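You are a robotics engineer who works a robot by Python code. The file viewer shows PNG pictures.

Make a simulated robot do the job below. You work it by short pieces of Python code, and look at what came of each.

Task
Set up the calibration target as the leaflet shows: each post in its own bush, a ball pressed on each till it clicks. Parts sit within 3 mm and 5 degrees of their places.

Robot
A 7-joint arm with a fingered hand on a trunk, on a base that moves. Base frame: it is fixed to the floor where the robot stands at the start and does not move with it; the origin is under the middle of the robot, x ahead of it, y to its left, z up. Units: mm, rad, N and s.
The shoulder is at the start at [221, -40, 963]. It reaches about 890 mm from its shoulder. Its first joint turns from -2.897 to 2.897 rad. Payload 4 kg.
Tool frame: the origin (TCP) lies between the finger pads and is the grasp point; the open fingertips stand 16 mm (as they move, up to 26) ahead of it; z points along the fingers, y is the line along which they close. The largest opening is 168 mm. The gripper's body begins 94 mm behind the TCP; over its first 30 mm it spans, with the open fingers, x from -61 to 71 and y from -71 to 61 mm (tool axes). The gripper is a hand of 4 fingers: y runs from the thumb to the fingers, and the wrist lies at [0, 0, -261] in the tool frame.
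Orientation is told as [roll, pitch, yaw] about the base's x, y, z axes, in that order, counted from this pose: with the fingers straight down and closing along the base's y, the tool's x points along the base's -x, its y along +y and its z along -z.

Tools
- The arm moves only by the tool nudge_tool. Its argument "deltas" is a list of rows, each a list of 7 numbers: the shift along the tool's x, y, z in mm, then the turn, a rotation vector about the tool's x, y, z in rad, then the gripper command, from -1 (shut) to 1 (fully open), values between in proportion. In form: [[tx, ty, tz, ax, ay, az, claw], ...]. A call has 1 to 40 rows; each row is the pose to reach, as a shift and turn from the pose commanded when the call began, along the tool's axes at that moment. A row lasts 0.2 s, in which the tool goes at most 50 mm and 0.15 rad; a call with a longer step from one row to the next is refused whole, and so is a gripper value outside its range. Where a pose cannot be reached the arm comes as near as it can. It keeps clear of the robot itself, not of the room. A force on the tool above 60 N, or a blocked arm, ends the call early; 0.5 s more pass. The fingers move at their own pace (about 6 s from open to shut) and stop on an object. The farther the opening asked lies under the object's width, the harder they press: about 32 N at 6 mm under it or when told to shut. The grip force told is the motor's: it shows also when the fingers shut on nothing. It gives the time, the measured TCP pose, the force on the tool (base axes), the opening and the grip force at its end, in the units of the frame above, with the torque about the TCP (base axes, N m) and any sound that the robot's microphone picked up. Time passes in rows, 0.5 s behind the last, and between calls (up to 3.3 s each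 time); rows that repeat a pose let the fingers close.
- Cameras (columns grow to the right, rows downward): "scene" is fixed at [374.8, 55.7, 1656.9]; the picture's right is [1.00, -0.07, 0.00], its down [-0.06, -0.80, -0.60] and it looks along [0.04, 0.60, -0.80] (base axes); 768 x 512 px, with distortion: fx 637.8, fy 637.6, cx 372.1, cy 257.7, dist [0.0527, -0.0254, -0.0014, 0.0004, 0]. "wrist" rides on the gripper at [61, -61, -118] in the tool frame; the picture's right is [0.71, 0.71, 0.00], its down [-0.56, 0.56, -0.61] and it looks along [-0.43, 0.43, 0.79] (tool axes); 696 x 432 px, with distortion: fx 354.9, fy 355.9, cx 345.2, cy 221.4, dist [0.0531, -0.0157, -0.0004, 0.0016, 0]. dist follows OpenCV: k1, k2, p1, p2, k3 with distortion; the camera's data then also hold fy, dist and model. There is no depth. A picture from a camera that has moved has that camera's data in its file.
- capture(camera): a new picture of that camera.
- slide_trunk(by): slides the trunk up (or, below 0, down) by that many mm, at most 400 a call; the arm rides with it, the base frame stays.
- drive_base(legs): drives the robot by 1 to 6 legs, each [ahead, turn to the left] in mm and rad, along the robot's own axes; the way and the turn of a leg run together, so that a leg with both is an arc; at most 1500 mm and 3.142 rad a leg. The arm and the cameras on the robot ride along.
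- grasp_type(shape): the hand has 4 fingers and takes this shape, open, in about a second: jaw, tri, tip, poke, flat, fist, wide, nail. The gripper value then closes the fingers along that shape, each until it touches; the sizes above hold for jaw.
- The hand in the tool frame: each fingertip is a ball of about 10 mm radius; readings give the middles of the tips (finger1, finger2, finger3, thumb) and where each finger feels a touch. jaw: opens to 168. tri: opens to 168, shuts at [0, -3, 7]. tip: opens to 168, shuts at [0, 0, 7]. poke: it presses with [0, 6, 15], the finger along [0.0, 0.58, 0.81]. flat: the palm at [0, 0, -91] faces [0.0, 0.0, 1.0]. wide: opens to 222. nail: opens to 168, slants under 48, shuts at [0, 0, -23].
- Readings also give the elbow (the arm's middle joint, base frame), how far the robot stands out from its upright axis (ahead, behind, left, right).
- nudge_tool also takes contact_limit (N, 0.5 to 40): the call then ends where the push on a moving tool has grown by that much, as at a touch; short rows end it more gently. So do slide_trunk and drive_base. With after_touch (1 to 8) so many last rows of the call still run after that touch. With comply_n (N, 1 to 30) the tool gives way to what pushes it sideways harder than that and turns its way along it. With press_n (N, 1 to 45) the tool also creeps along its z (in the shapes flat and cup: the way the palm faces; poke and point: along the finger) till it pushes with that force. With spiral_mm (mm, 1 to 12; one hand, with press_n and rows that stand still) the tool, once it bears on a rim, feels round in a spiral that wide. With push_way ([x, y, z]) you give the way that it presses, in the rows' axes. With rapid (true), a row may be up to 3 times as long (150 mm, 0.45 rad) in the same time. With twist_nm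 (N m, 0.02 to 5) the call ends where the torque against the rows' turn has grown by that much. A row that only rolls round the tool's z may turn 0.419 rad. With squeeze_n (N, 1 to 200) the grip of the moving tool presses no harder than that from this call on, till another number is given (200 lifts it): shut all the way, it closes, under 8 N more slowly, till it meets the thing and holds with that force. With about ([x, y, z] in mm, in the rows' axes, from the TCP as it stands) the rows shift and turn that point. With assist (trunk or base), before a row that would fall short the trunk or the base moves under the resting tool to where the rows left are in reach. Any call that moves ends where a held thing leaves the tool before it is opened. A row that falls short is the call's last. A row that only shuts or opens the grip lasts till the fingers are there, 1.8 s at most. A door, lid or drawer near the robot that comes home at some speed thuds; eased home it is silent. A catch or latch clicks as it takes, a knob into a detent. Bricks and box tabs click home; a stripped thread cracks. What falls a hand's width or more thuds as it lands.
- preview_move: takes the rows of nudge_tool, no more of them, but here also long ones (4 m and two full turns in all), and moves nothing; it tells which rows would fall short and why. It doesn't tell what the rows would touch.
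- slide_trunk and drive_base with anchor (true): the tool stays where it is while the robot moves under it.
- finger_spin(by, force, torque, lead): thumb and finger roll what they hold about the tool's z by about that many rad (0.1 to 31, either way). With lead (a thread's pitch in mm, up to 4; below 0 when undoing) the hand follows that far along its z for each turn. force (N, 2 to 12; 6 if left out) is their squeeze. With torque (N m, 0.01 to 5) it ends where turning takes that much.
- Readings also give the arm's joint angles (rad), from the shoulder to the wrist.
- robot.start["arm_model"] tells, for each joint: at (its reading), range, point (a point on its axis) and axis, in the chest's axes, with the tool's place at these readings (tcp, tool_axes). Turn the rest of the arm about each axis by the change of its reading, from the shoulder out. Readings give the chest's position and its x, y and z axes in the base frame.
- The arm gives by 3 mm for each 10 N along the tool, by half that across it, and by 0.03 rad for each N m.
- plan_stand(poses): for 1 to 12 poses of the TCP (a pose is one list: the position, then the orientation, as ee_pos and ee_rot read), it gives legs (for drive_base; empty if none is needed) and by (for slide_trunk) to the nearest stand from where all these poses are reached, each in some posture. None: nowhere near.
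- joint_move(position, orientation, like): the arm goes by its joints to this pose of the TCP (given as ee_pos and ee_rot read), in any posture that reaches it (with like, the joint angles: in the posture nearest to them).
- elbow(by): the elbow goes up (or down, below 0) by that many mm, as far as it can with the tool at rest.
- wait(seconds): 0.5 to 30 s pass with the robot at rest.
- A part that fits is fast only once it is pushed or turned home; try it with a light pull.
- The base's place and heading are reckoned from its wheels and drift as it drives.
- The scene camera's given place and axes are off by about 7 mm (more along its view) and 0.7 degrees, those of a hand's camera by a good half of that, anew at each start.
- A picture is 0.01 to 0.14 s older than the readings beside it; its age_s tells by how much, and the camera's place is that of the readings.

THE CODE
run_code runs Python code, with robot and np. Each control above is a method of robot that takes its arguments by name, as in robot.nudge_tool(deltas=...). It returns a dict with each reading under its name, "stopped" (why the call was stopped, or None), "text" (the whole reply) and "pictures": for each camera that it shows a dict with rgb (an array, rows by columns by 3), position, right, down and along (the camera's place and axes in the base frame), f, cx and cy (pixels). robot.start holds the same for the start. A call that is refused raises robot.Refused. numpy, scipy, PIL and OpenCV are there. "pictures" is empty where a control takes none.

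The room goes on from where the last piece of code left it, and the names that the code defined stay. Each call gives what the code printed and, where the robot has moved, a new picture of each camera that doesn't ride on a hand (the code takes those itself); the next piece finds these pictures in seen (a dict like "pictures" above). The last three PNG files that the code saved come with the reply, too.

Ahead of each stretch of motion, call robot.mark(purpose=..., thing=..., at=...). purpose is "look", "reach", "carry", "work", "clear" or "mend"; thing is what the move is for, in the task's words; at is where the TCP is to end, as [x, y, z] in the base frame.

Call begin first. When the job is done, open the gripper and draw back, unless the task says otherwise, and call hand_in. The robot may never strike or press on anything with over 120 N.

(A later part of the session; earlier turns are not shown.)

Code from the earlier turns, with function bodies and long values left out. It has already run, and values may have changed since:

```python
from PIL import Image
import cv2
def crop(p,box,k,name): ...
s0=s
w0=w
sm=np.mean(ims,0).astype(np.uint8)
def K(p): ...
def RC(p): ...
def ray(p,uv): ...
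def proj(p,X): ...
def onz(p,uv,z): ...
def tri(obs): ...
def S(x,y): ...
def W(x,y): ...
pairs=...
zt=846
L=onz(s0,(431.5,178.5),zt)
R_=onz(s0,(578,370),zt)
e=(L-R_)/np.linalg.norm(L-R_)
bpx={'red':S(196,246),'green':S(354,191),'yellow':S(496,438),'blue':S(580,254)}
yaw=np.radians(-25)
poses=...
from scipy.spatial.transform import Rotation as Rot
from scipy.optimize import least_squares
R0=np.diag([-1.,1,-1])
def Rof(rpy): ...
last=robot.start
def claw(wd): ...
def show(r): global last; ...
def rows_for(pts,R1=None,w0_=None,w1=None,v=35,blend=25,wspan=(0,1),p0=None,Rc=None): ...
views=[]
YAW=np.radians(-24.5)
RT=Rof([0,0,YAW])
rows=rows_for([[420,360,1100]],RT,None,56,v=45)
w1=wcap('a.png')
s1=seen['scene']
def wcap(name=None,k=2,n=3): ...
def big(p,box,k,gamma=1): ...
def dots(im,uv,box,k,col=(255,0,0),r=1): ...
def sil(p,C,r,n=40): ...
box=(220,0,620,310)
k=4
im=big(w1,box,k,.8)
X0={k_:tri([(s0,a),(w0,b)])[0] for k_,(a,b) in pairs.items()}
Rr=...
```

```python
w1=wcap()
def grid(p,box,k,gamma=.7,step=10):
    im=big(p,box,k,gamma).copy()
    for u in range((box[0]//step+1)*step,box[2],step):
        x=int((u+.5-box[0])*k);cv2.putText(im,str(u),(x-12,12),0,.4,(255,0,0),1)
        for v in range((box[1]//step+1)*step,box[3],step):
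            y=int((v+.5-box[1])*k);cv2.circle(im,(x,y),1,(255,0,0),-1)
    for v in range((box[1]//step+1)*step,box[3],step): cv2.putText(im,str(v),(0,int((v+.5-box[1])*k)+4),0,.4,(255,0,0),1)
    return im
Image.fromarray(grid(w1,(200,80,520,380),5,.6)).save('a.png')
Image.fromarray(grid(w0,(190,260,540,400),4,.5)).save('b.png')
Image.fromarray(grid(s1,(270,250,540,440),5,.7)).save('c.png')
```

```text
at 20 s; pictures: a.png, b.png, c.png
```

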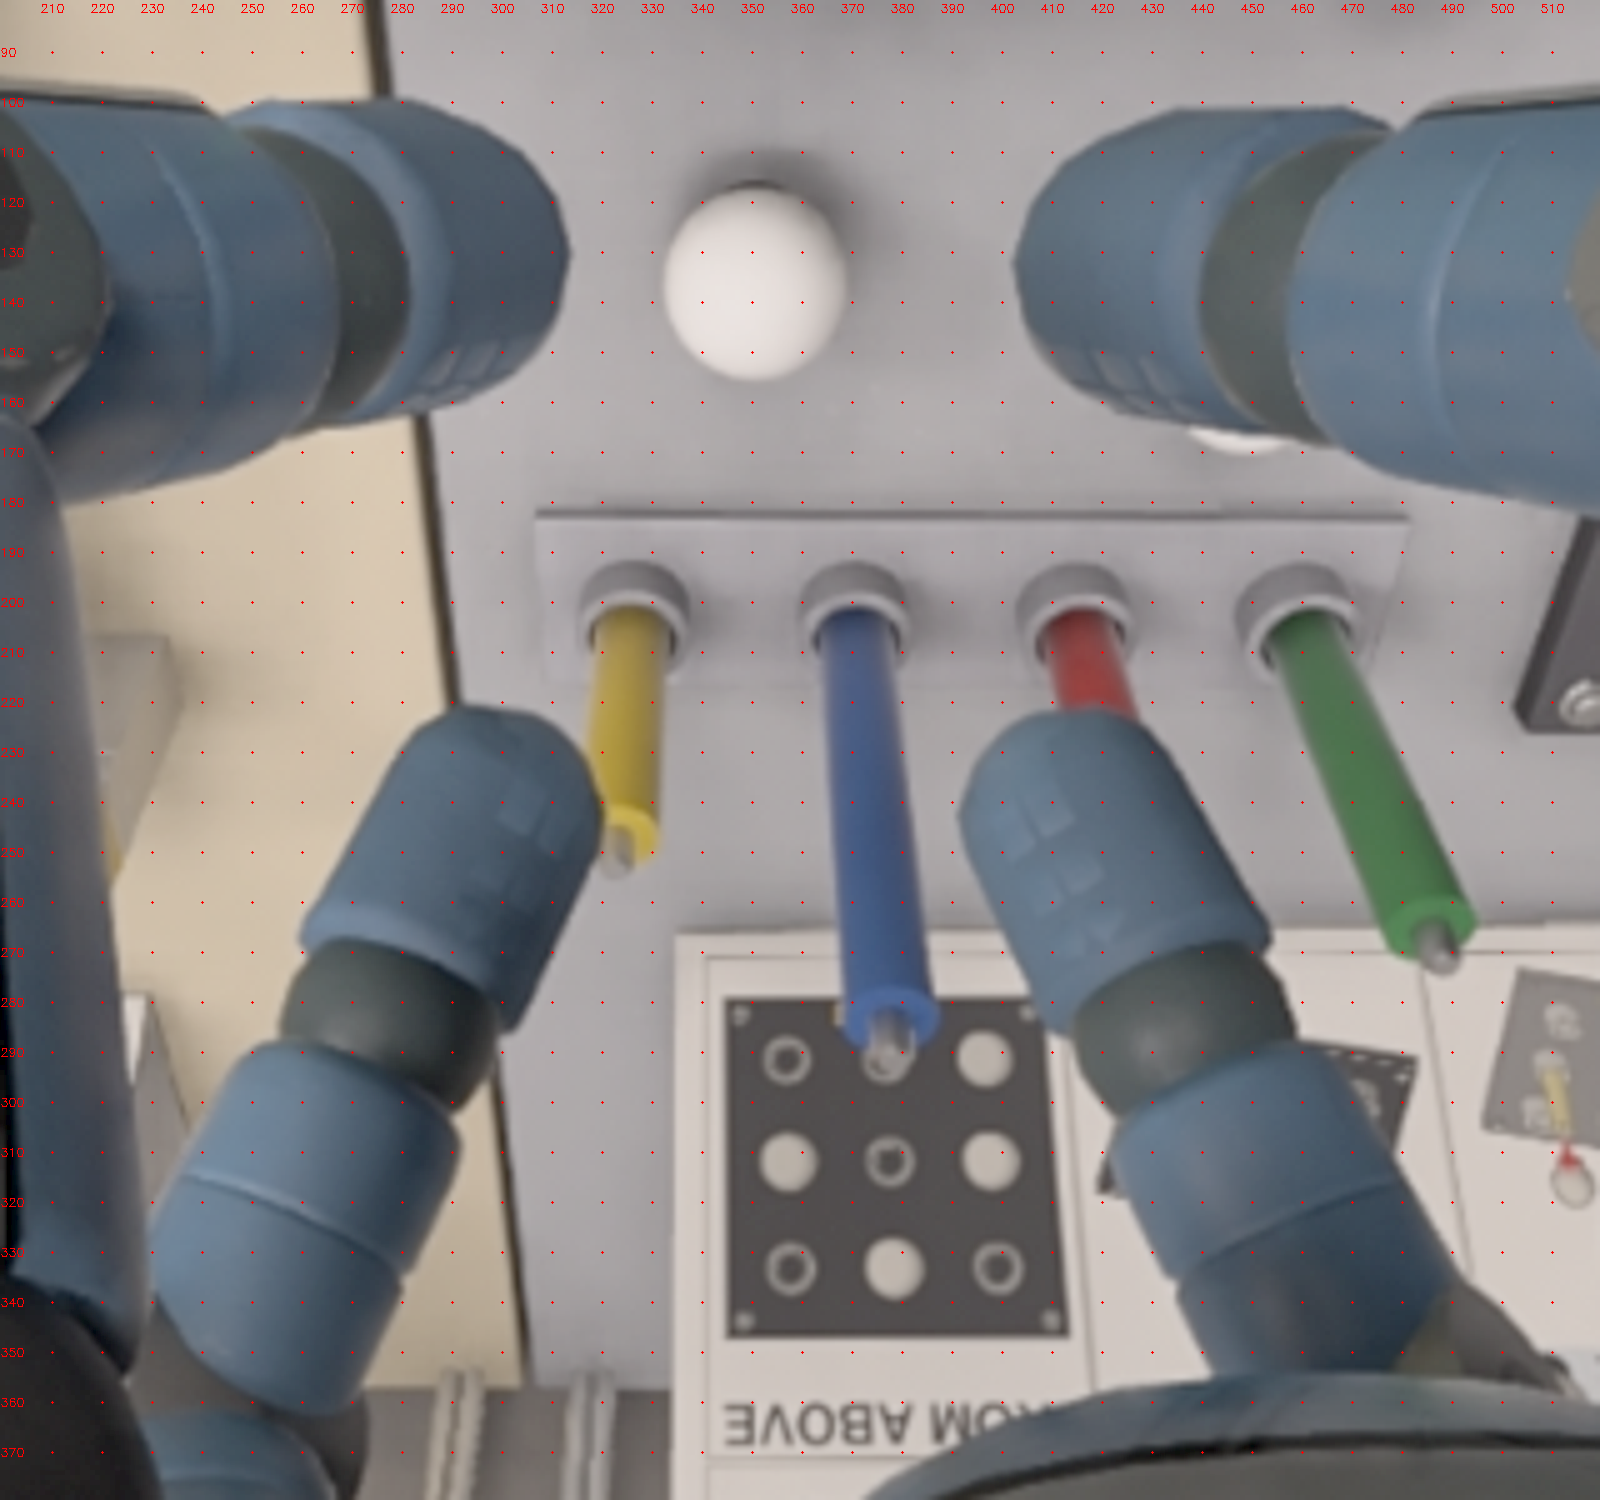

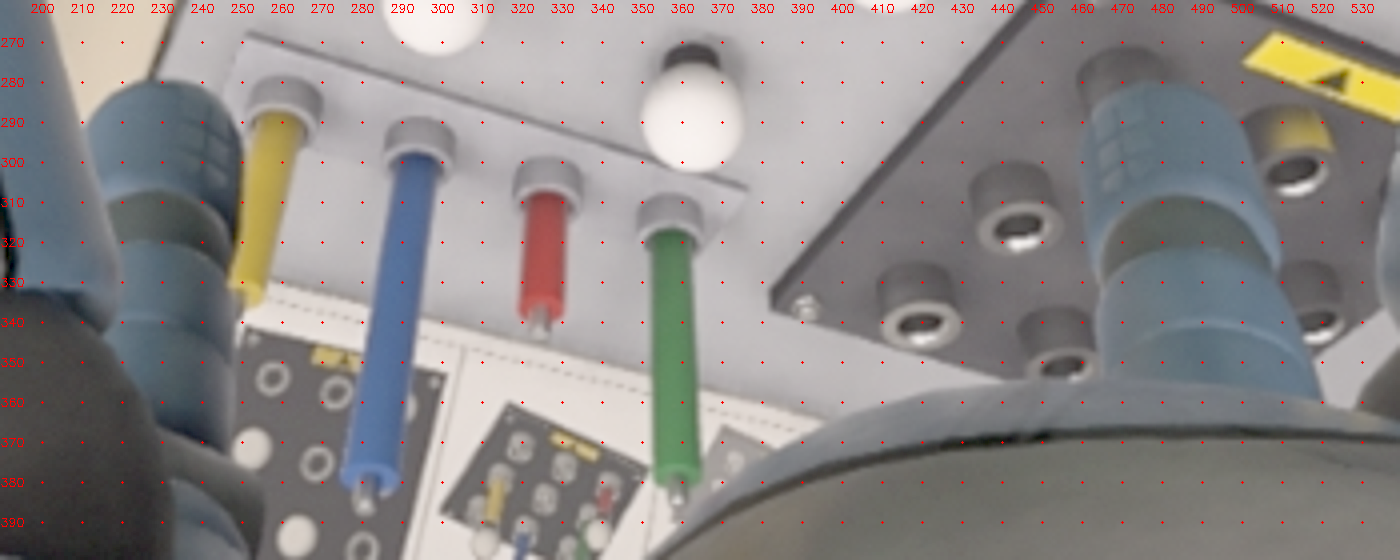

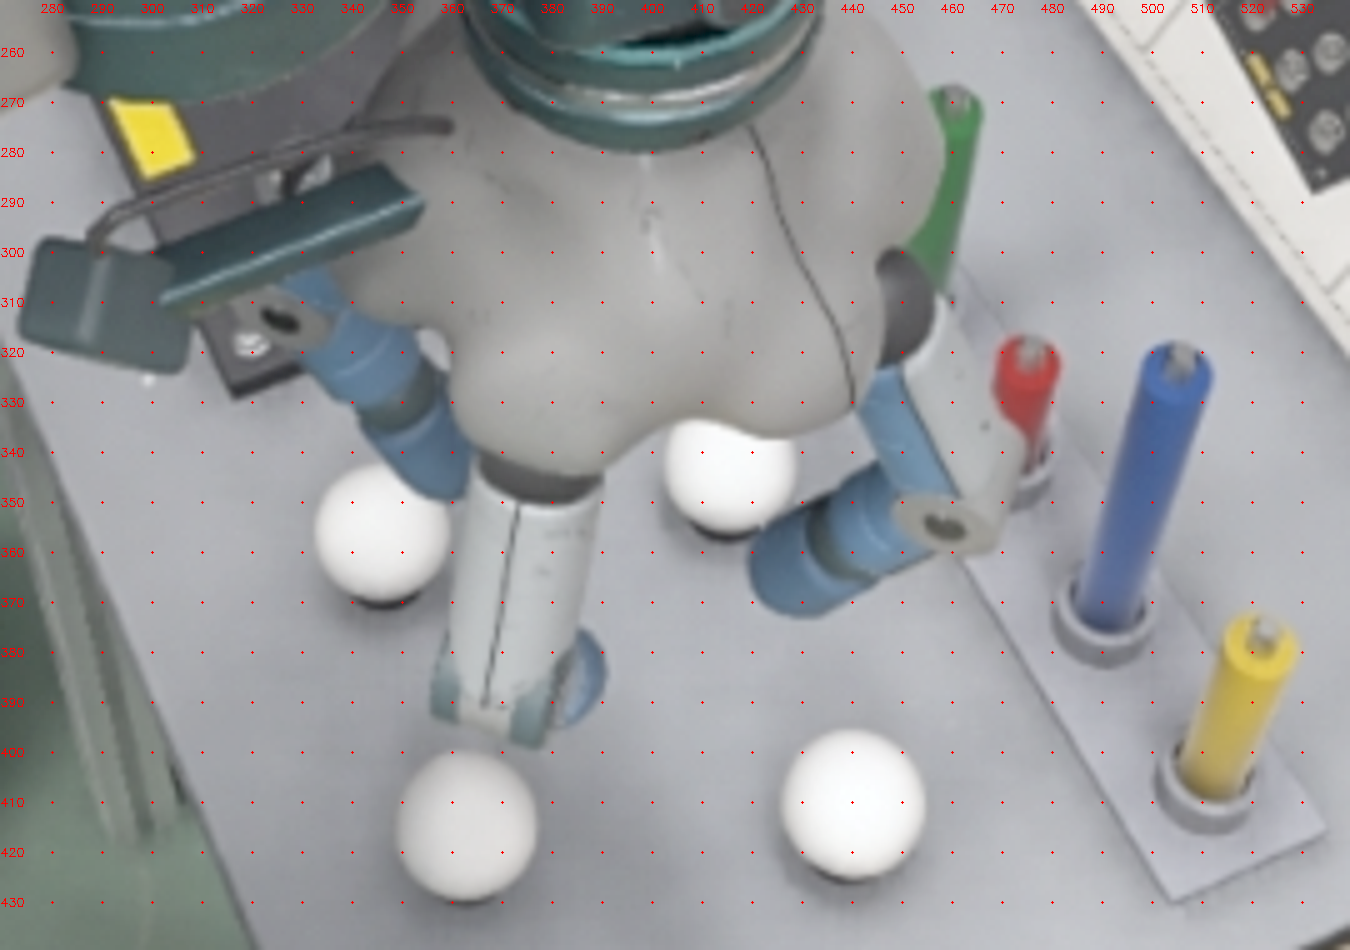

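```python
from scipy.ndimage import map_coordinates, gaussian_filter
s0['rgb']=sm
CT=np.array([61,-61,-118.]); RM=Rot.from_matrix(np.array([[0.7071,0.7071,0],[-0.5577,0.5577,-0.6148],[-0.4347,0.4347,0.7887]]).T).as_matrix()
PR={}  # name:(prior mean, sigma)
P={}
def par(n,v,s): v=np.atleast_1d(np.array(v,float));PR[n]=(v.copy(),np.broadcast_to(np.array(s,float),v.shape).copy());P[n]=v.copy()
par('mount',[0]*6,[3,3,3,.006,.006,.006]);par('scene',[0]*6,[12,12,10,.012,.012,.03]);par('drift',[0,0,0],[8,8,.03])
par('plate',[393,687,.36,858,68.5,877,100],[50,50,1,50,20,50,20]) # cx cy ang ztop pitch zbush screwoff
par('plate2',[110,15.5,10.5,3],[20,5,5,1.5]) # half, bush R, chamfer R, screw h
par('rack',[555,470,.36,850,103,22,53,862,14],[50,50,1,50,20,10,10,20,5])
for k,v in dict(g=[527,545,966],r=[547,496,914],b=[564,444,990],y=[583,395,935]).items(): par('post'+k,v,50)
par('postd',[9.5,11,4],[3,5,2])
for k in('b1','b2','b3','b4'): par(k,X0[k][:2],50)
par('balld',[868,19],[50,5])
V={'s0':s0,'w0':w0}
def addview(n,p): V[n]=p;par('e'+n,[0]*6,[.5,.5,.5,.001,.001,.001])
addview('w0',w0);addview('w1',w1)
def toolpose(n,P):
    p=V[n]
    if 'tp' not in p:
        Ra=Rof(p['r']['ee_rot']);Rb=RC(p)@RM.T;Rm=Rot.from_matrix([Ra,Rb]).mean().as_matrix()
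        p['tp']=((np.array(p['r']['ee_pos'])+p['position']-Rm@CT)/2,Rm)
    t,Rm=p['tp'];e=P['e'+n];t=t+e[:3];Rm=cv2.Rodrigues(e[3:])[0]@Rm
    if n=='w0':
        D=cv2.Rodrigues(np.array([0,0,P['drift'][2]]))[0];t=D@t+[*P['drift'][:2],0];Rm=D@Rm
    return t,Rm
def cam(n,P):
    p=V[n]
    if n[0]=='s':
        pos=p['position']+P['scene'][:3];Rc=cv2.Rodrigues(P['scene'][3:])[0]@RC(p);t=Rm=None
    else:
        t,Rm=toolpose(n,P);pos=t+Rm@(CT+P['mount'][:3]);Rc=Rm@cv2.Rodrigues(P['mount'][3:])[0]@RM
    return dict(position=pos,right=Rc[:,0],down=Rc[:,1],along=Rc[:,2],f=p['f'],fy=p['fy'],cx=p['cx'],cy=p['cy'],dist=p['dist'],rgb=p['rgb'],t=t,R=Rm)
def proj(p,X):
    Y=(np.atleast_2d(X)-p['position'])@RC(p);x=Y[:,0]/Y[:,2];y=Y[:,1]/Y[:,2];k1,k2,p1,p2,_=p['dist'];r2=x*x+y*y;r2c=np.minimum(r2,2);g=1+k1*r2c+k2*r2c*r2c
    return np.c_[p['f']*(x*g+2*p1*x*y+p2*(r2+2*x*x))+p['cx'],p['fy']*(y*g+p1*(r2+2*y*y)+2*p2*x*y)+p['cy']]
def loc(q,a,b,z): c,s_=np.cos(q[2]),np.sin(q[2]);return np.array([q[0]+c*a-s_*b,q[1]+s_*a+c*b,z])
def bush(P,i,j): q=P['plate'];return loc(q,i*q[4],j*q[4],q[5])
def screw(P,i,j): q=P['plate'];return loc(q,i*q[6],j*q[6],q[3]+P['plate2'][3])
def ball(P,k): return np.r_[P[k],P['balld'][0]]
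PT={**{k:(lambda P,k=k:ball(P,k)) for k in('b1','b2','b3','b4')},
'screwFR':lambda P:screw(P,-1,-1),'screwBR':lambda P:screw(P,1,-1),'screwFL':lambda P:screw(P,-1,1),'screwBL':lambda P:screw(P,1,1),
'rackA':lambda P:loc(P['rack'],-P['rack'][5],P['rack'][4],P['rack'][3]),'rackB':lambda P:loc(P['rack'],-P['rack'][5],-P['rack'][4],P['rack'][3]),'rackC':lambda P:loc(P['rack'],P['rack'][5],-P['rack'][4],P['rack'][3]),
**{k+'top':(lambda P,k=k:P['post'+k]) for k in 'grby'},**{k+'pin':(lambda P,k=k:P['post'+k]+[0,0,P['postd'][1]]) for k in 'grby'},
**{'bush'+a+b:(lambda P,i=i,j=j:bush(P,i,j)) for a,i in zip('FMB',(-1,0,1)) for b,j in zip('RML',(-1,0,1))}}
pobs=[]
for k,(a,b) in pairs.items():
    if k in PT: pobs+=[('s0',k,a),('w0',k,b)]
for k,a in dict(screwFL=(96,250),screwBL=(542,98),rackC=(1140,1022),ytop=(1088,876),ypin=(1093,862),bushFL=(196,246),bushML=(354,191),bushBL=(507,139),bushMM=(423,310),bushBM=(580,254),bushFR=(327,501)).items(): pobs.append(('s0',k,S(*a)))
for k,a in dict(b3=(707,123),b1=(1113,195),b4=(524,547),screwFR=(1490,143),screwBR=(1192,886),rackA=(1047,738),rackB=(348,735),gtop=(1064,1063),btop=(632,1134),gpin=(1074,1087),bpin=(633,1166),ytop=(415,989),ypin=(413,1012)).items(): pobs.append(('w1',k,(220+a[0]/4-.5,a[1]/4-.5)))
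eobs=[] # (view,name,fn,idx,meas,normal,sigma)
extra=[]
def solve(free=None,psig=.6,verbose=True):
    names=list(P) if free is None else free;sz=np.cumsum([0]+[len(P[n]) for n in names])
    def un(x):
        Q=dict(P)
        for i,n in enumerate(names):Q[n]=x[sz[i]:sz[i+1]]
        return Q
    def rob(r): return np.sign(r)*np.sqrt(2*2.25*(np.sqrt(1+r*r/2.25)-1)+1e-18)
    def f(x):
        Q=un(x);C={n:cam(n,Q) for n in V};r=[(Q[n]-PR[n][0])/PR[n][1] for n in names]
        for v,k,uv in pobs:r.append(rob((proj(C[v],PT[k](Q))[0]-uv)/psig))
        for v,k,fn,idx,m,nr,sg in eobs:r.append(rob(((proj(C[v],fn(Q,C[v])[idx])-m)*nr).sum(1)/sg))
        for e in extra:r.append(np.atleast_1d(e(Q,C)))
        return np.concatenate(r)
    sc=np.concatenate([np.minimum(PR[n][1],1) for n in names]);x0=np.concatenate([P[n] for n in names])
    o=least_squares(lambda y:f(x0+(y-1)*sc),np.ones(len(x0)),diff_step=1e-4,max_nfev=15,method='trf');P.update(un(x0+(o.x-1)*sc))
    sd=un(np.sqrt(np.diag(np.linalg.inv(o.jac.T@o.jac)))*sc)
    if verbose:
        print('cost',o.cost,len(o.fun))
        for n in names:
            if verbose is True or n in verbose: print(n,P[n].round(4).tolist() if n in('mount','scene') else P[n].round(3),'+-',sd[n].round(3))
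# fingertip outline points (hand-picked on the round ends)
def G5(l): return [(200+x/5-.5,80+y/5-.5) for x,y in l]
def G4(l): return [(190+x/4-.5,260+y/4-.5) for x,y in l]
tipo=[('w1',[0,-37.5,6.6],G5([(462,117),(520,157),(556,205),(570,252),(561,303),(528,352),(478,391)])),
('w1',[37.5,0,6.6],G5([(1125,124),(1066,162),(1030,210),(1014,262),(1023,315),(1055,363),(1105,402)])),
('w1',[-37.5,0,6.6],G5([(402,750),(428,720),(470,704),(520,710),(565,735),(593,772),(602,815)])),
('w1',[0,37.5,6.6],G5([(1165,755),(1138,722),(1097,708),(1045,714),(1000,738),(970,776),(958,818)])),
('w0',[-93.3,0,7.1],G4([(92,120),(115,95),(145,82),(180,80),(210,92),(232,118)])),
('w0',[0,93.3,7.1],G4([(1083,140),(1092,112),(1115,92),(1148,82),(1185,87),(1215,103),(1238,128)]))]
par('tipd',[10.5,0,0],[1,1,.7])
tipo=[(v,np.array(t),cv2.undistortPoints(np.array([l],float),K(w0),w0['dist']).reshape(-1,2)) for v,t,l in tipo]
def tipres(Q,C):
    out=[];c=CT+Q['mount'][:3];Rc=cv2.Rodrigues(Q['mount'][3:])[0]@RM
    for v,t,xy in tipo:
        d=np.c_[xy,np.ones(len(xy))]@Rc.T;d/=np.linalg.norm(d,axis=1)[:,None]
        u=np.r_[t[:2]/np.linalg.norm(t[:2]),0];T=t+u*Q['tipd'][1]+[0,0,Q['tipd'][2]]
        out.append((np.linalg.norm(np.cross(T-c,d),axis=1)-Q['tipd'][0])/.4)
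    return np.concatenate(out)
extra.append(tipres)
solve();print(tipres(P,None)*.4)
for v,k,uv in pobs:
    e=proj(cam(v,P),PT[k](P))[0]-uv
    if np.abs(e).max()>.7:print(v,k,e)
```

```text
cost 28.9854991976939 232
mount [-6.2674, 0.1831, 0.7907, 0.0037, -0.0011, 0.0006] +- [0.449 0.453 0.99  0.003 0.002 0.002]
scene [-4.0551, -9.494, 2.2212, 0.0063, 0.004, -0.0202] +- [3.998 5.468 7.543 0.004 0.004 0.003]
drift [ 1.757  7.837 -0.007] +- [2.895 2.846 0.003]
plate [398.157 678.63    0.341 864.902  68.696 886.637 101.202] +- [1.516 6.207 0.004 6.406 1.197 5.934 1.757]
plate2 [110.     15.5    10.5     3.006] +- [20.     5.     5.     1.499]
rack [555.875 462.536   0.341 861.509 101.606  23.405  53.    862.     14.   ] +- [ 3.79   2.625  0.004  6.262  1.746  0.656 10.    20.     5.   ]
postg [529.566 536.555 971.541] +- [3.365 3.767 4.471]
postr [547.388 487.582 921.765] +- [3.655 3.039 5.305]
postb [564.892 437.218 995.384] +- [3.922 2.101 4.024]
posty [582.425 388.018 946.   ] +- [4.208 1.423 4.865]
postd [9.5   8.991 4.   ] +- [3.    0.461 2.   ]
b1 [369.995 473.023] +- [1.141 2.72 ]
b2 [467.71  485.021] +- [2.479 3.01 ]
b3 [386.08 386.02] +- [1.267 1.382]
b4 [486.435 382.779] +- [2.706 1.383]
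balld [883.674  19.   ] +- [5.895 5.   ]
ew0 [ 0.007  0.031  0.253  0.001  0.    -0.   ] +- [0.499 0.499 0.47  0.001 0.001 0.001]
ew1 [-0.    -0.006 -0.265 -0.    -0.     0.   ] +- [0.498 0.499 0.47  0.001 0.001 0.001]
tipd [10.158  0.567 -0.018] +- [0.159 0.315 0.681]
[ 0.505  0.131  0.242  0.321 -0.104 -0.667 -0.466  0.063 -0.015  0.165  0.403  0.215 -0.044  0.337 -0.114  0.335  0.331  0.015  0.04   0.203  0.226 -0.049
  0.421  0.143 -0.355 -0.383 -0.144  0.244 -0.52  -0.391 -0.395 -0.145  0.061  0.138  0.009  0.251  0.028 -0.175 -0.372 -0.36  -0.184]
w0 screwBR [ 0.837 -0.317]
s0 gtop [-0.152  0.783]
w0 gpin [-0.009 -0.966]
w0 bushFM [-0.022  0.958]
s0 screwFL [ 0.085 -0.795]
w1 screwFR [-0.815 -0.01 ]
w1 gpin [0.502 1.063]
at 20 s; pictures: none, as the robot has not moved
```

```python
def go(pts,wd,R1=None,w_from=None,v=40,blend=25,wspan=(0,1),check=True,**kw):
    rows=rows_for(pts,RT if R1 is None else R1,w_from,wd,v,blend,wspan)
    if check:
        t=robot.preview_move(deltas=rows)['text']
        if not t.startswith('every row is in reach'): print(t);raise Exception('reach')
    r=robot.nudge_tool(deltas=rows,**kw);show(r);return r
robot.mark(purpose='reach',thing='blue post',at=[565,437,975])
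go([[565,437,1032]],50)
print(last['joint angles'],last['trunk travel left (down, up)'])
w2=wcap('a.png');addview('w2',w2)
box=(220,0,620,310);im=big(w2,box,4,.8)
dots(im,proj(cam('w2',P),np.array([f(P) for f in PT.values()])),box,4,(0,255,0),3);Image.fromarray(im).save('b.png')
```

```text
{'stopped': None, 'clock': 22.0, 'ee_pos': [567.0, 436.4, 1031.4], 'ee_rot': [-0.004, -0.001, -0.427], 'force': [-0.2, 0.0, 0.2], 'wrist_torque': [-0.01, -0.02, -0.03], 'width': 50.4, 'finger_force': 0.1, 'fingertips': [[34.1, -0.5, 7.1], [0.2, 35.1, 6.6], [-34.3, 0.7, 7.0], [-0.1, -36.1, 7.4]], "joints allow a turn about the tool's z of": [4.014, -3.316]}
[1.611, -0.466, 0.218, 1.478, 0.021, 1.445, -0.853] [-527.0, 63.0]
at 22 s; pictures: scene, a.png, b.png
```

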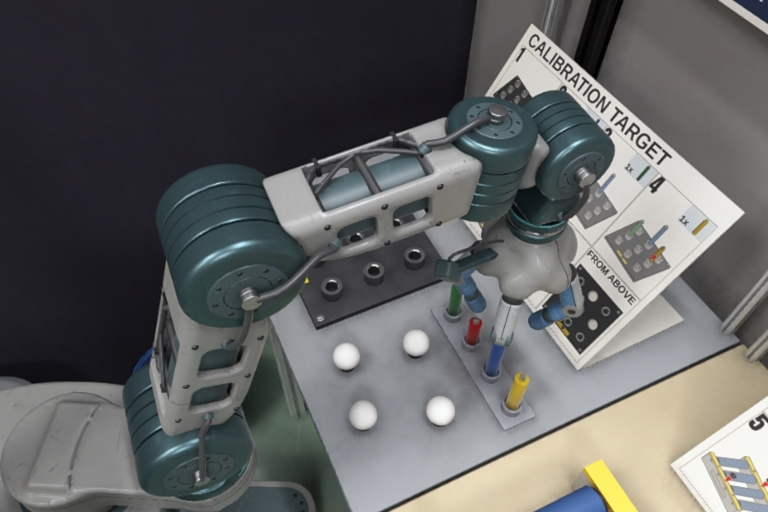

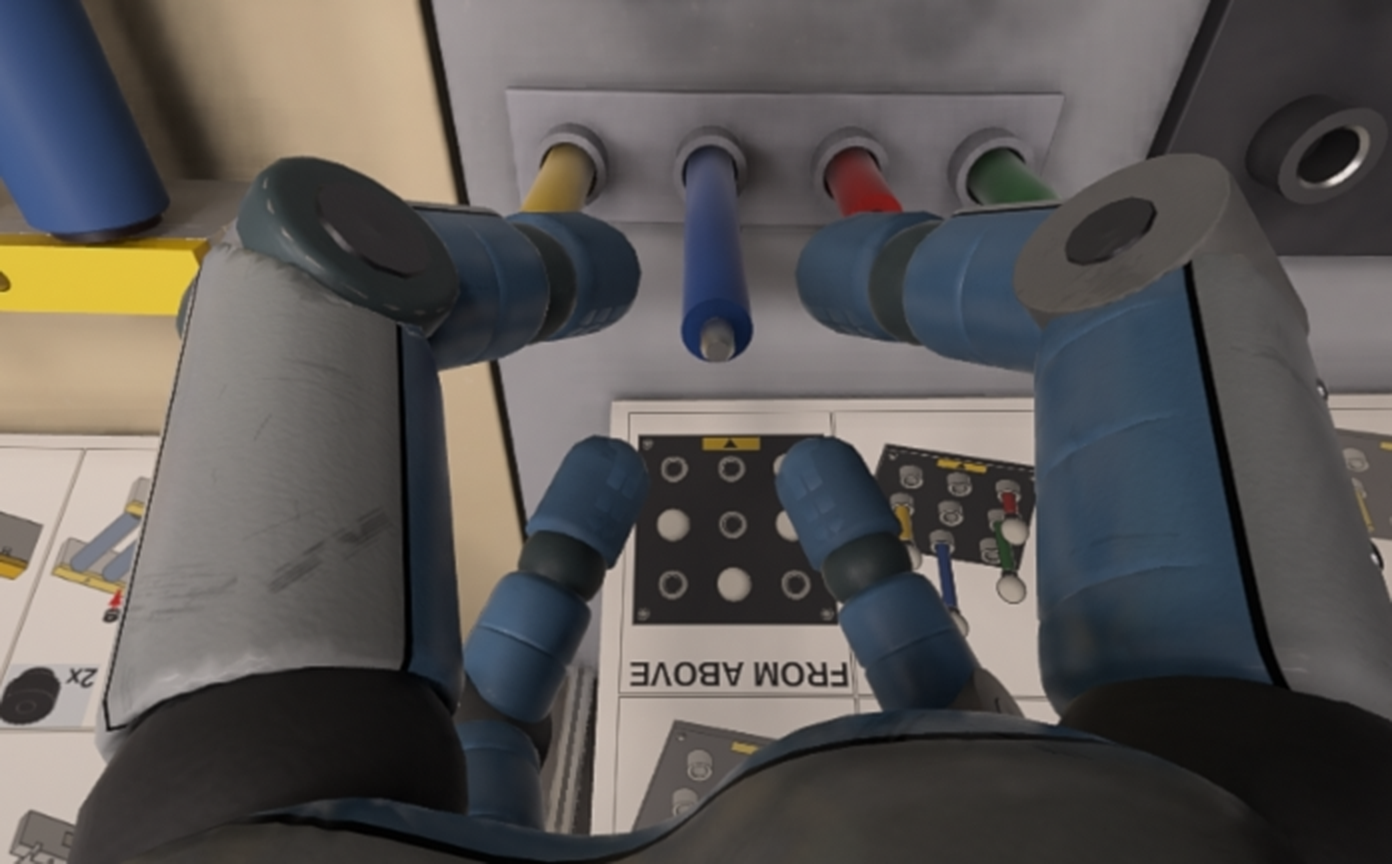

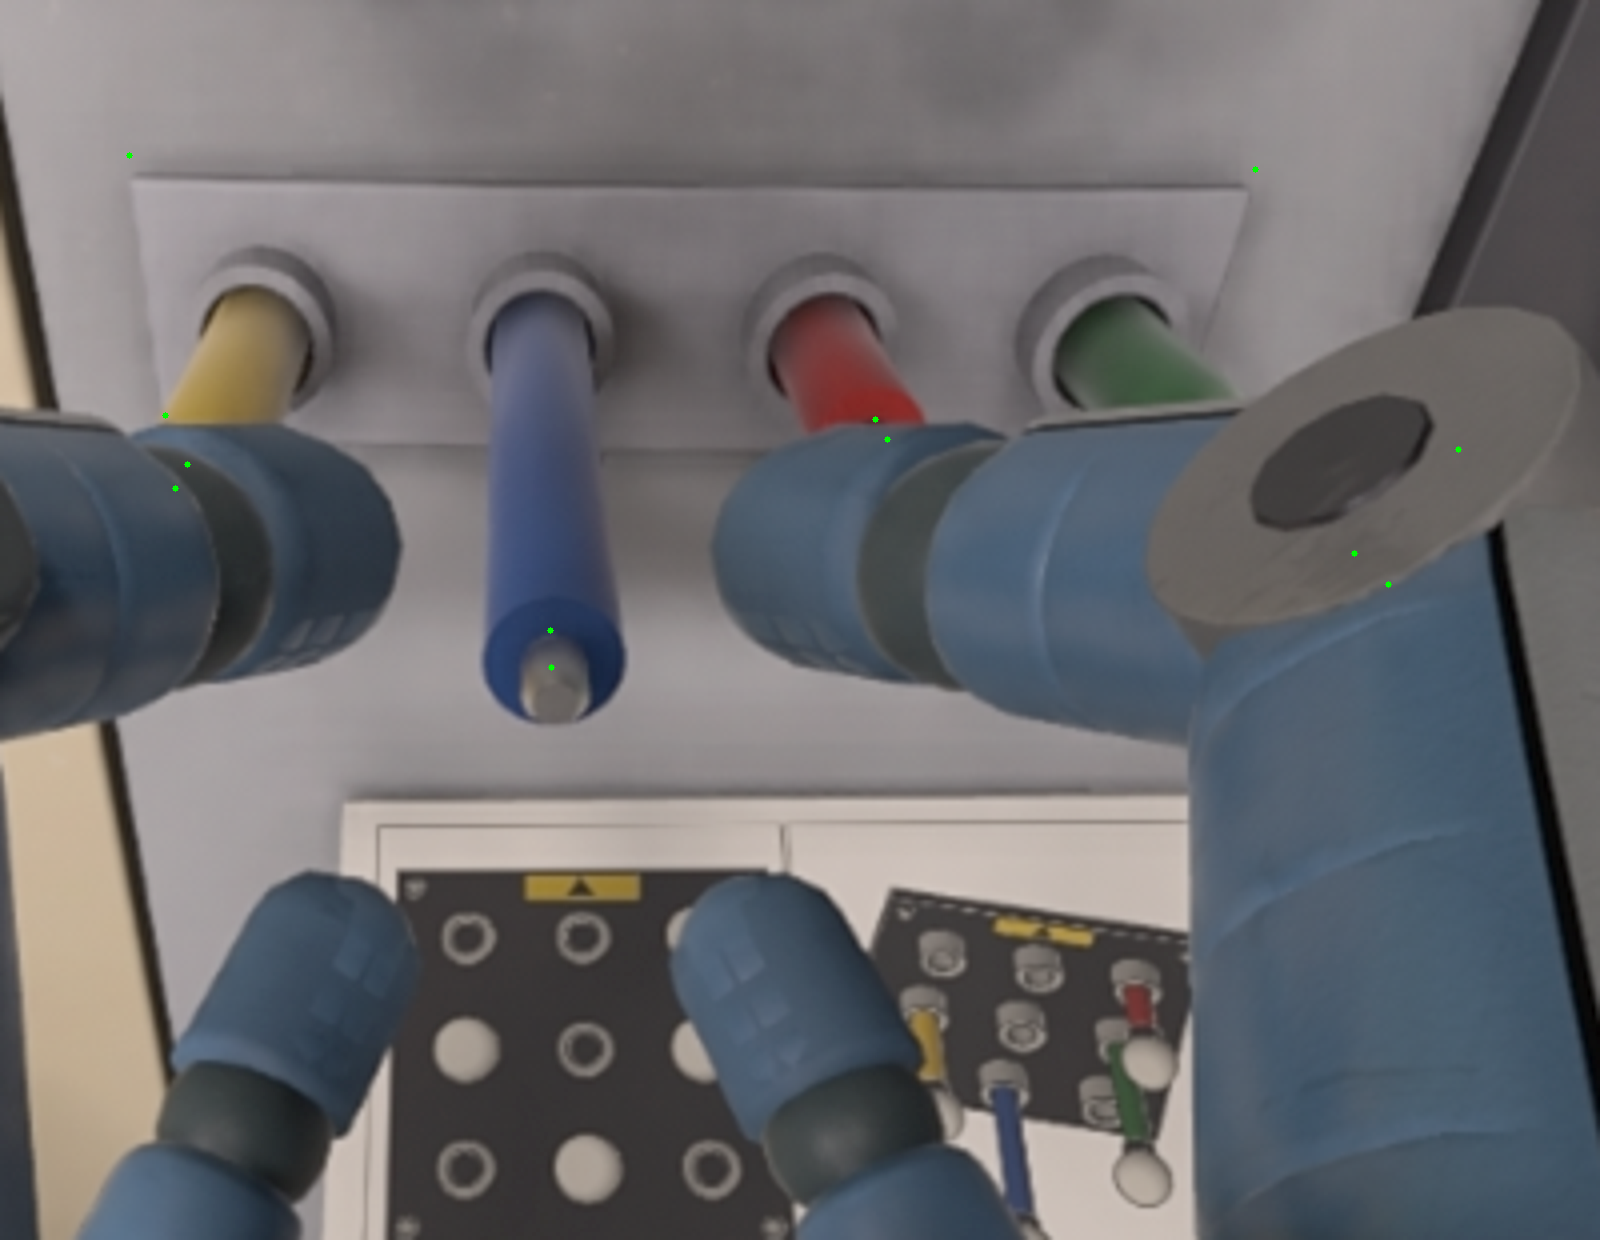

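```python
for k,a in dict(rackA=(1247,189),rackB=(131,179),btop=(555,660),bpin=(556,697)).items(): pobs.append(('w2',k,(220+a[0]/4-.5,a[1]/4-.5)))
pobs.append(('w2','bushMR',(1333/2-.5,155/2-.5)))
solve(verbose=False)
def circ(C,r,n=32,ax=None):
    t=np.linspace(0,2*np.pi,n,endpoint=False)[:,None]
    if ax is None: a,b=np.array([1.,0,0]),np.array([0,1.,0])
    else: a=np.cross(ax,[0,1.,0]);a/=np.linalg.norm(a);b=np.cross(ax,a);b/=np.linalg.norm(b)
    return C+r*(np.cos(t)*a+np.sin(t)*b)
def line(A,B,n=16): t=np.linspace(.04,.96,n)[:,None];return A+(B-A)*t
def cylside(c,A,B,r,sg,n=14):
    u=(B-A)/np.linalg.norm(B-A);d=c['position']-A;d=d-u*(d@u);D=np.linalg.norm(d);d/=D
    o=r*(d*r/D+sg*np.cross(u,d)*np.sqrt(1-r*r/D/D));return line(A+o,B+o,n)
def sock(P,i): q=P['rack'];return loc(q,0,(i-1.5)*q[6],q[7])
CV={}
for k in('b1','b2','b3','b4'): CV[k]=lambda P,c,k=k:sil(c,ball(P,k),P['balld'][1],28)
for k in 'grby':
    for sg in(-1,1): CV['post'+k+'_%d'%sg]=lambda P,c,k=k,sg=sg:cylside(c,np.r_[P['post'+k][:2],P['rack'][7]+18],P['post'+k],P['postd'][0],sg)
    CV['post'+k+'_top']=lambda P,c,k=k:circ(P['post'+k],P['postd'][0],20)
for a,i in zip('FMB',(-1,0,1)):
    for b,j in zip('RML',(-1,0,1)): CV['bush'+a+b]=lambda P,c,i=i,j=j:circ(bush(P,i,j),P['plate2'][1],24)
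def pc(P,i,j): return loc(P['plate'],i*P['plate2'][0],j*P['plate2'][0],P['plate'][3])
CV['plate_B']=lambda P,c:line(pc(P,1,-1),pc(P,1,1),24);CV['plate_L']=lambda P,c:line(pc(P,-1,1),pc(P,1,1),24)
def segd(o,X,A,B):
    # min distance between segments o-X[i] and sampled capsule axis
    T=A+(B-A)*np.linspace(0,1,max(2,int(np.linalg.norm(B-A)/3)))[:,None];d=X-o;L=np.linalg.norm(d,axis=1);d=d/L[:,None]
    t=np.clip((T-o)@d.T,0,L[None]);return np.linalg.norm(o+t[...,None]*d[None]-T[:,None],axis=2).min(0)
def handcaps(n):
    c=cam(n,P);out=[]
    for t in V[n]['r']['fingertips']:
        t=np.array(t);r=np.linalg.norm(t[:2]);u=np.r_[t[:2]/r,0];kn=u*(57+.36*r)+[0,0,-33-max(0,r-35)*.25];bs=u*42+[0,0,-105]
        out+=[('h',c['t']+c['R']@a,c['t']+c['R']@b,rr) for a,b,rr in((t,kn,13),(kn,bs,19))]
    return out
present={}
def occl(n):
    o=[] if n[0]=='s' else handcaps(n)
    for k in present.get(n,['b1','b2','b3','b4','postg','postr','postb','posty']):
        if k[0]=='b':o.append((k,ball(P,k),ball(P,k)+.01,P['balld'][1]+2))
        else:o.append((k,np.r_[P[k][:2],855],P[k]+[0,0,5],11));o.append(('pin',P[k]+[0,0,3],P[k]+[0,0,8],5.2))
    return o+V[n].get('occ',[])
def measure(n,keys,wd=2.5,thr=3,sg=.5):
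    global eobs
    c=cam(n,P);img=gaussian_filter(c['rgb'].astype(float),(.5,.5,0));oc=occl(n)
    eobs=[e for e in eobs if not(e[0]==n and e[1] in keys)]
    for k in keys:
        X=CV[k](P,c);uv=proj(c,X);tg=np.gradient(uv,axis=0);nr=np.c_[-tg[:,1],tg[:,0]];nr/=np.linalg.norm(nr,axis=1)[:,None]
        ok=(uv[:,0]>5)&(uv[:,0]<img.shape[1]-5)&(uv[:,1]>4)&(uv[:,1]<(350 if n[0]=='w' else 505))&((X-c['position'])@c['along']>30)
        for nm,A,B,r in oc:
            if nm!=k.split('_')[0]: ok&=segd(c['position'],X,A,B)>r
        ts=np.arange(-wd-.5,wd+.51,.125);idx=[];m=[]
        for i in np.where(ok)[0]:
            q=uv[i]+ts[:,None]*nr[i];pr=np.array([map_coordinates(img[...,ch],[q[:,1],q[:,0]],order=1) for ch in range(3)]).T
            g=np.linalg.norm(pr[8:]-pr[:-8],axis=1);g=gaussian_filter(g,2.5,mode='nearest');j=g.argmax()
            if 1<j<len(g)-2 and g[j]>thr*1.7: idx.append(i);m.append(uv[i]+ts[4+j]*nr[i])
        if len(idx)>=3: eobs.append((n,k,CV[k],np.array(idx),np.array(m),nr[idx],sg*(1.6 if k.startswith('bush') or k.endswith('top') else 1)))
def overlay(n,box,k,name,gamma=.7):
    c=cam(n,P);im=big(c,box,k,gamma).copy()
    for v,kk,fn,idx,m,nr,sg in eobs:
        if v==n: dots(im,m,box,k,(255,0,255),2);dots(im,proj(c,fn(P,c)[idx]),box,k,(0,255,0),1)
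    Image.fromarray(im).save(name)
P['postd'][0]=9;P['balld'][1]=19
base=list(CV)
for wd in(3,2):
    for n in V: measure(n,base,wd)
    solve(verbose=wd==2)
overlay('s0',(250,160,560,450),4,'a.png');overlay('w1',(296,0,696,310),4,'b.png');overlay('w2',(240,0,696,220),3,'c.png')
```

```text
cost 628.4765718701142 1112
mount [-6.7424, 0.0915, 0.3352, 0.004, 0.0031, 0.0002] +- [0.357 0.379 0.914 0.002 0.001 0.002]
scene [-7.726, -20.6216, 19.0958, 0.0068, 0.0001, -0.0232] +- [2.107 2.469 2.872 0.002 0.002 0.002]
drift [-3.237  3.133 -0.008] +- [1.474 1.417 0.002]
plate [401.934 698.278   0.341 845.286  72.582 866.343 106.433] +- [0.859 2.181 0.003 2.89  0.447 2.422 0.696]
plate2 [99.683 10.596 10.5    2.603] +- [1.601 0.147 5.    1.361]
rack [561.993 466.598   0.344 850.081 105.5    25.159  53.    851.381  14.   ] +- [ 1.074  0.814  0.003  2.167  0.664  0.536 10.    19.448  5.   ]
postg [537.075 545.485 960.069] +- [0.995 1.168 1.864]
postr [555.501 494.187 908.51 ] +- [1.048 0.944 2.089]
postb [573.026 441.454 986.062] +- [1.063 0.623 1.629]
posty [591.555 390.227 934.221] +- [1.172 0.537 1.896]
postd [8.75  9.396 4.   ] +- [0.067 0.334 2.   ]
b1 [370.65  478.502] +- [0.685 0.87 ]
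b2 [472.322 490.92 ] +- [0.761 0.912]
b3 [387.362 388.262] +- [0.655 0.55 ]
b4 [491.241 384.789] +- [0.803 0.519]
balld [870.77  18.73] +- [2.193 0.109]
ew0 [-0.013  0.012  0.448 -0.    -0.001 -0.   ] +- [0.499 0.499 0.436 0.001 0.001 0.001]
ew1 [ 0.167 -0.135 -0.937 -0.001 -0.001 -0.001] +- [0.463 0.414 0.393 0.001 0.001 0.001]
tipd [10.171  0.604  0.054] +- [0.158 0.311 0.681]
ew2 [-0.144  0.163  0.452  0.001  0.001  0.001] +- [0.465 0.416 0.459 0.001 0.001 0.001]
at 22 s; pictures: a.png, b.png, c.png
```

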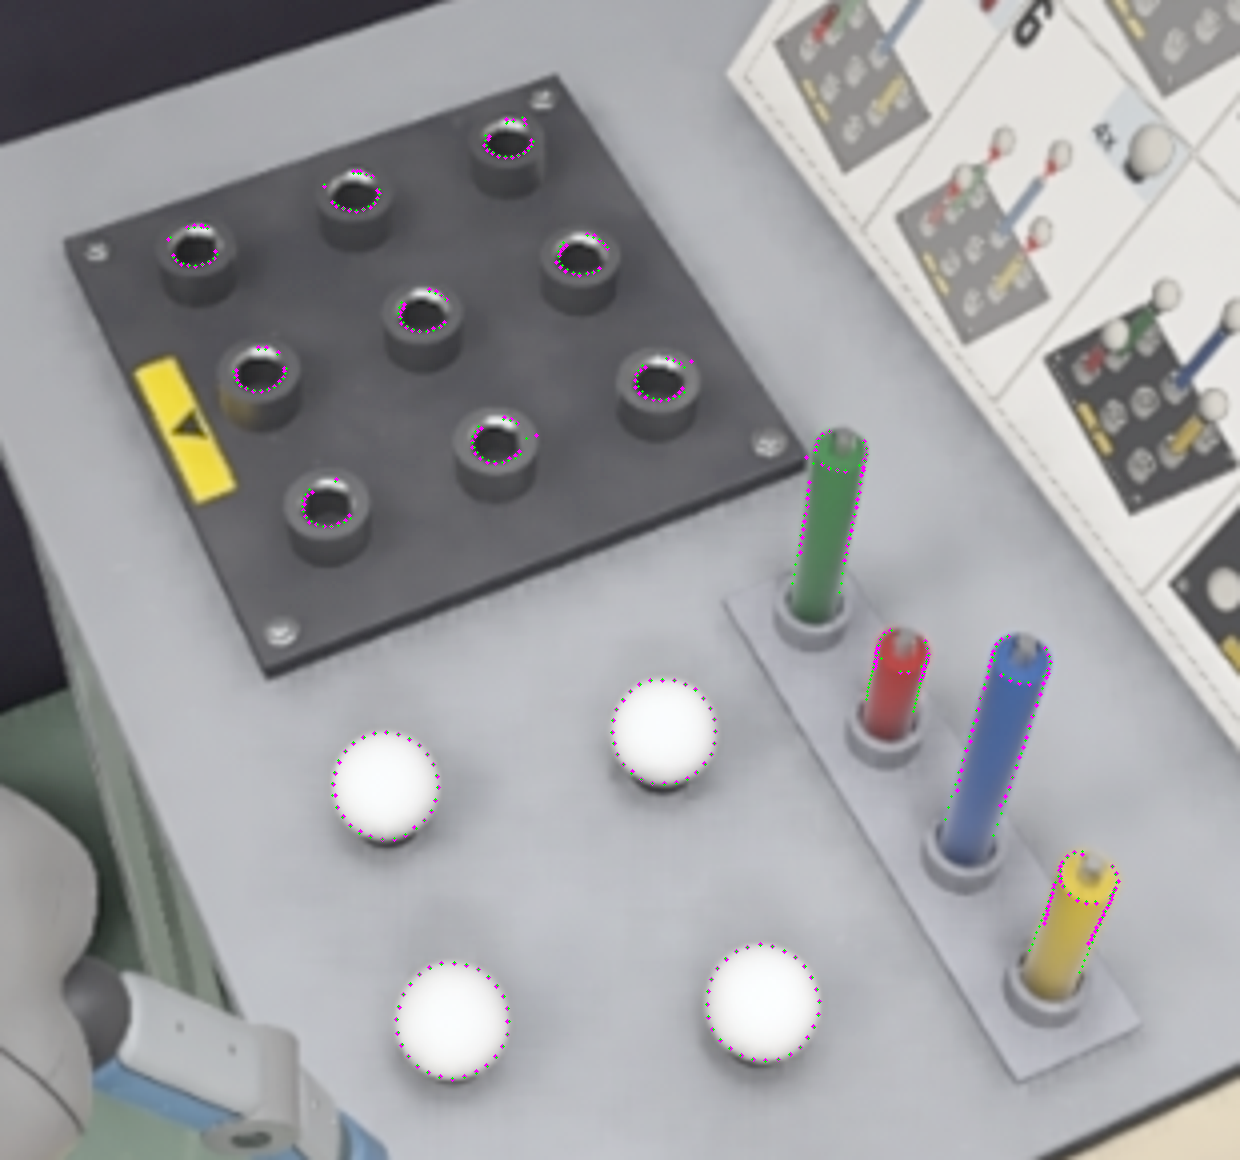

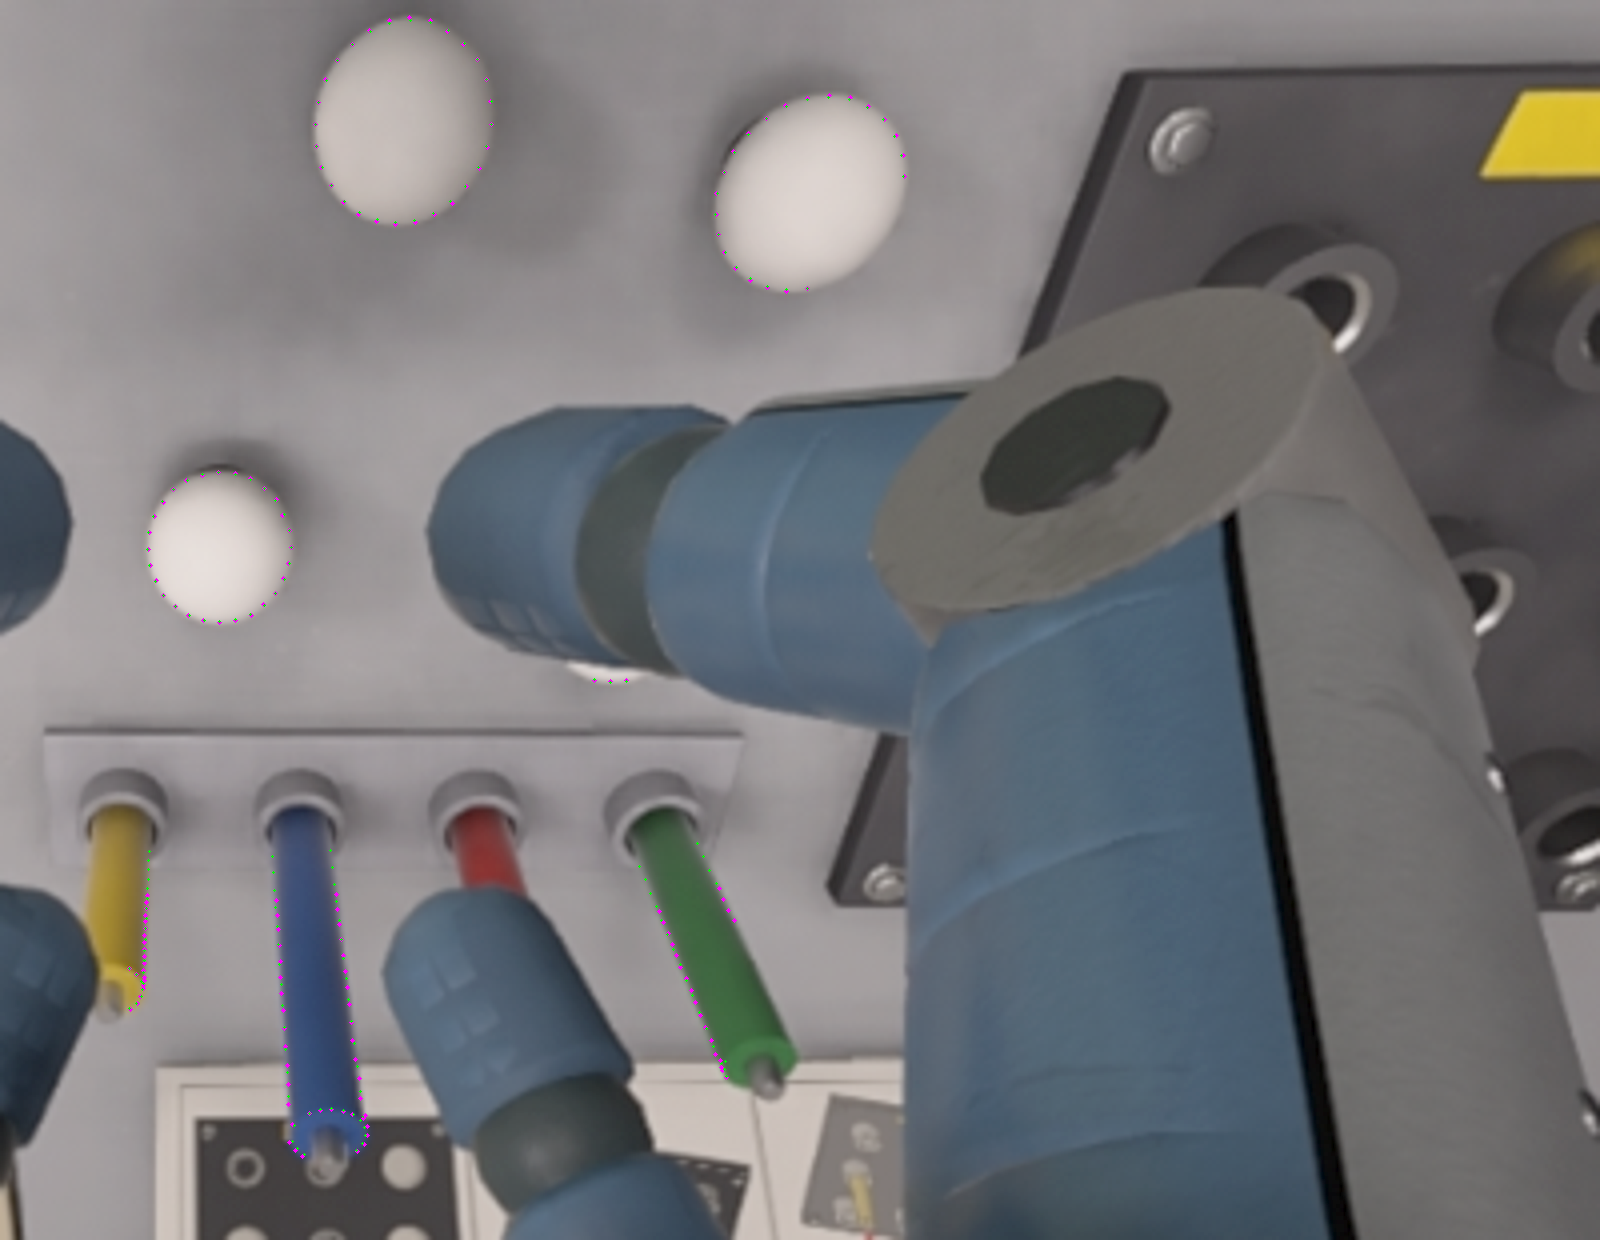

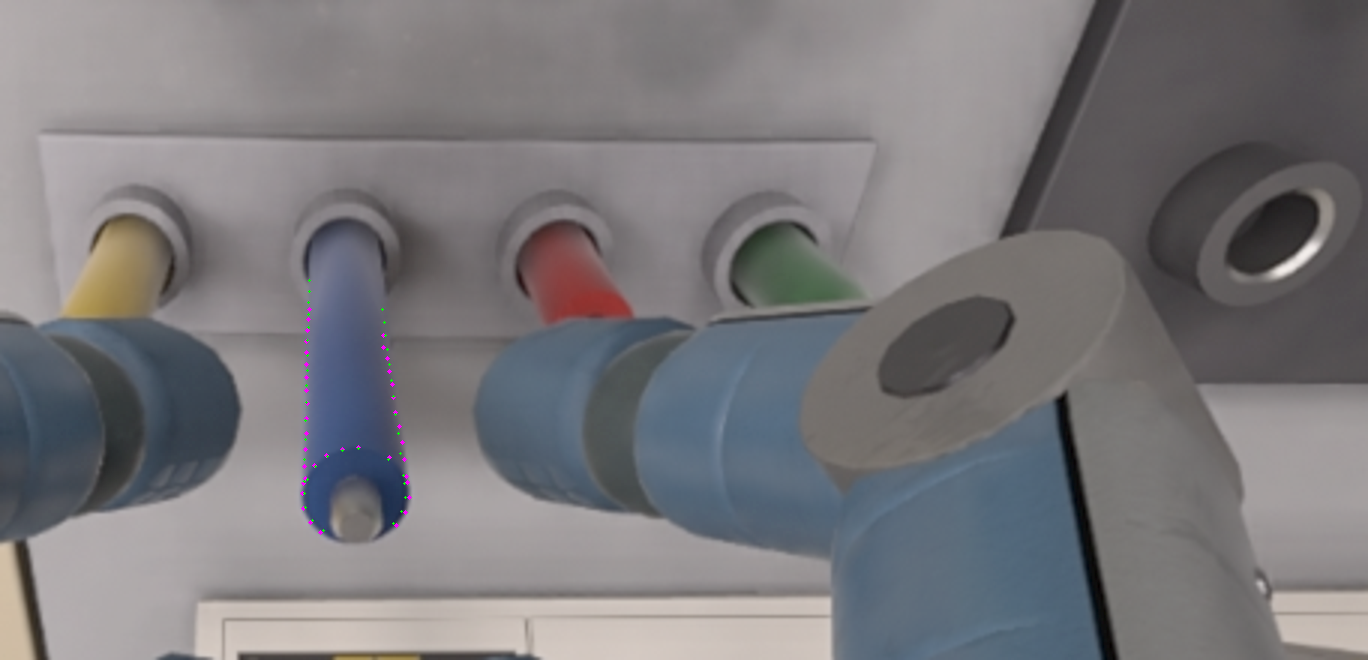

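```python
pobs[-1]=('w2','bushBR',pobs[-1][2])
eobs=[e for e in eobs if not e[1].startswith('plate')]
PR['rack'][1][6:]=.1
def handcaps(n):
    c=cam(n,P);out=[]
    for t in V[n]['r']['fingertips']:
        t=np.array(t);r=np.linalg.norm(t[:2]);u=np.r_[t[:2]/r,0];kn=u*(54+.33*r)+[0,0,-36-max(0,r-35)*.25];bs=u*45+[0,0,-105]
        out+=[('h',c['t']+c['R']@a,c['t']+c['R']@b,rr) for a,b,rr in((t,kn,12.5),(kn,bs,15.5))]
    return out
solve(verbose=False)
P['plate2'][0]=P['plate'][6]*1.095
for wd in(3,2):
    for n in V: measure(n,base,wd)
    solve(verbose=wd==2)
for v,k,uv in pobs:
    e=proj(cam(v,P),PT[k](P))[0]-uv
    if np.abs(e).max()>.9:print(v,k,e)
overlay('s0',(250,160,560,450),3,'a.png');overlay('w1',(296,0,696,310),3,'b.png');overlay('w2',(240,0,696,220),3,'c.png')
```

```text
cost 239.33527891435912 1356
mount [-6.2496, 0.0814, 1.1616, 0.0021, -0.0018, 0.0007] +- [0.353 0.373 0.898 0.001 0.001 0.002]
scene [-0.5782, -11.0667, 14.2333, 0.0011, 0.0057, -0.0181] +- [1.652 1.922 2.315 0.002 0.002 0.002]
drift [ 0.235  5.571 -0.007] +- [1.306 1.302 0.002]
plate [399.22  681.1     0.341 863.233  69.574 882.973 102.133] +- [0.772 1.497 0.002 1.83  0.31  1.693 0.516]
plate2 [114.45    8.91   10.5     2.579] +- [0.666 0.081 5.    0.728]
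rack [560.592 465.055   0.343 855.781 103.41   23.975  53.    862.     14.   ] +- [1.013 0.755 0.003 1.852 0.533 0.486 0.1   0.1   0.1  ]
postg [534.111 541.332 966.432] +- [0.858 0.926 1.433]
postr [552.338 490.791 916.369] +- [0.882 0.771 1.587]
postb [570.11  439.919 991.437] +- [0.914 0.558 1.324]
posty [588.169 389.618 940.955] +- [0.969 0.5   1.469]
postd [8.466 9.126 4.   ] +- [0.05  0.322 2.   ]
b1 [371.29  475.117] +- [0.655 0.736]
b2 [470.763 487.473] +- [0.719 0.779]
b3 [387.772 386.963] +- [0.636 0.525]
b4 [489.608 383.776] +- [0.745 0.499]
balld [879.079  18.322] +- [1.707 0.086]
ew0 [ 0.001  0.022  0.18   0.    -0.    -0.   ] +- [0.499 0.499 0.423 0.001 0.001 0.001]
ew1 [ 0.252 -0.032  0.029 -0.001 -0.001  0.   ] +- [0.46  0.412 0.361 0.001 0.001 0.001]
tipd [10.143  0.522  0.017] +- [0.158 0.311 0.681]
ew2 [-0.254  0.038 -0.25   0.001  0.001 -0.   ] +- [0.462 0.414 0.428 0.001 0.001 0.001]
s0 gtop [-0.01   1.117]
w0 gpin [ 0.487 -1.364]
s0 bushMR [-0.148  1.435]
s0 bushBR [0.029 1.461]
s0 bushFM [-0.048  1.122]
s0 bushFL [-0.083  0.982]
s0 bushML [0.051 1.174]
s0 bushBL [0.14  1.027]
s0 bushMM [-0.209  1.272]
s0 bushBM [0.009 1.144]
s0 bushFR [-0.029  1.453]
w1 screwFR [-0.939 -0.362]
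w2 bushBR [-1.941  0.545]
at 22 s; pictures: a.png, b.png, c.png
```

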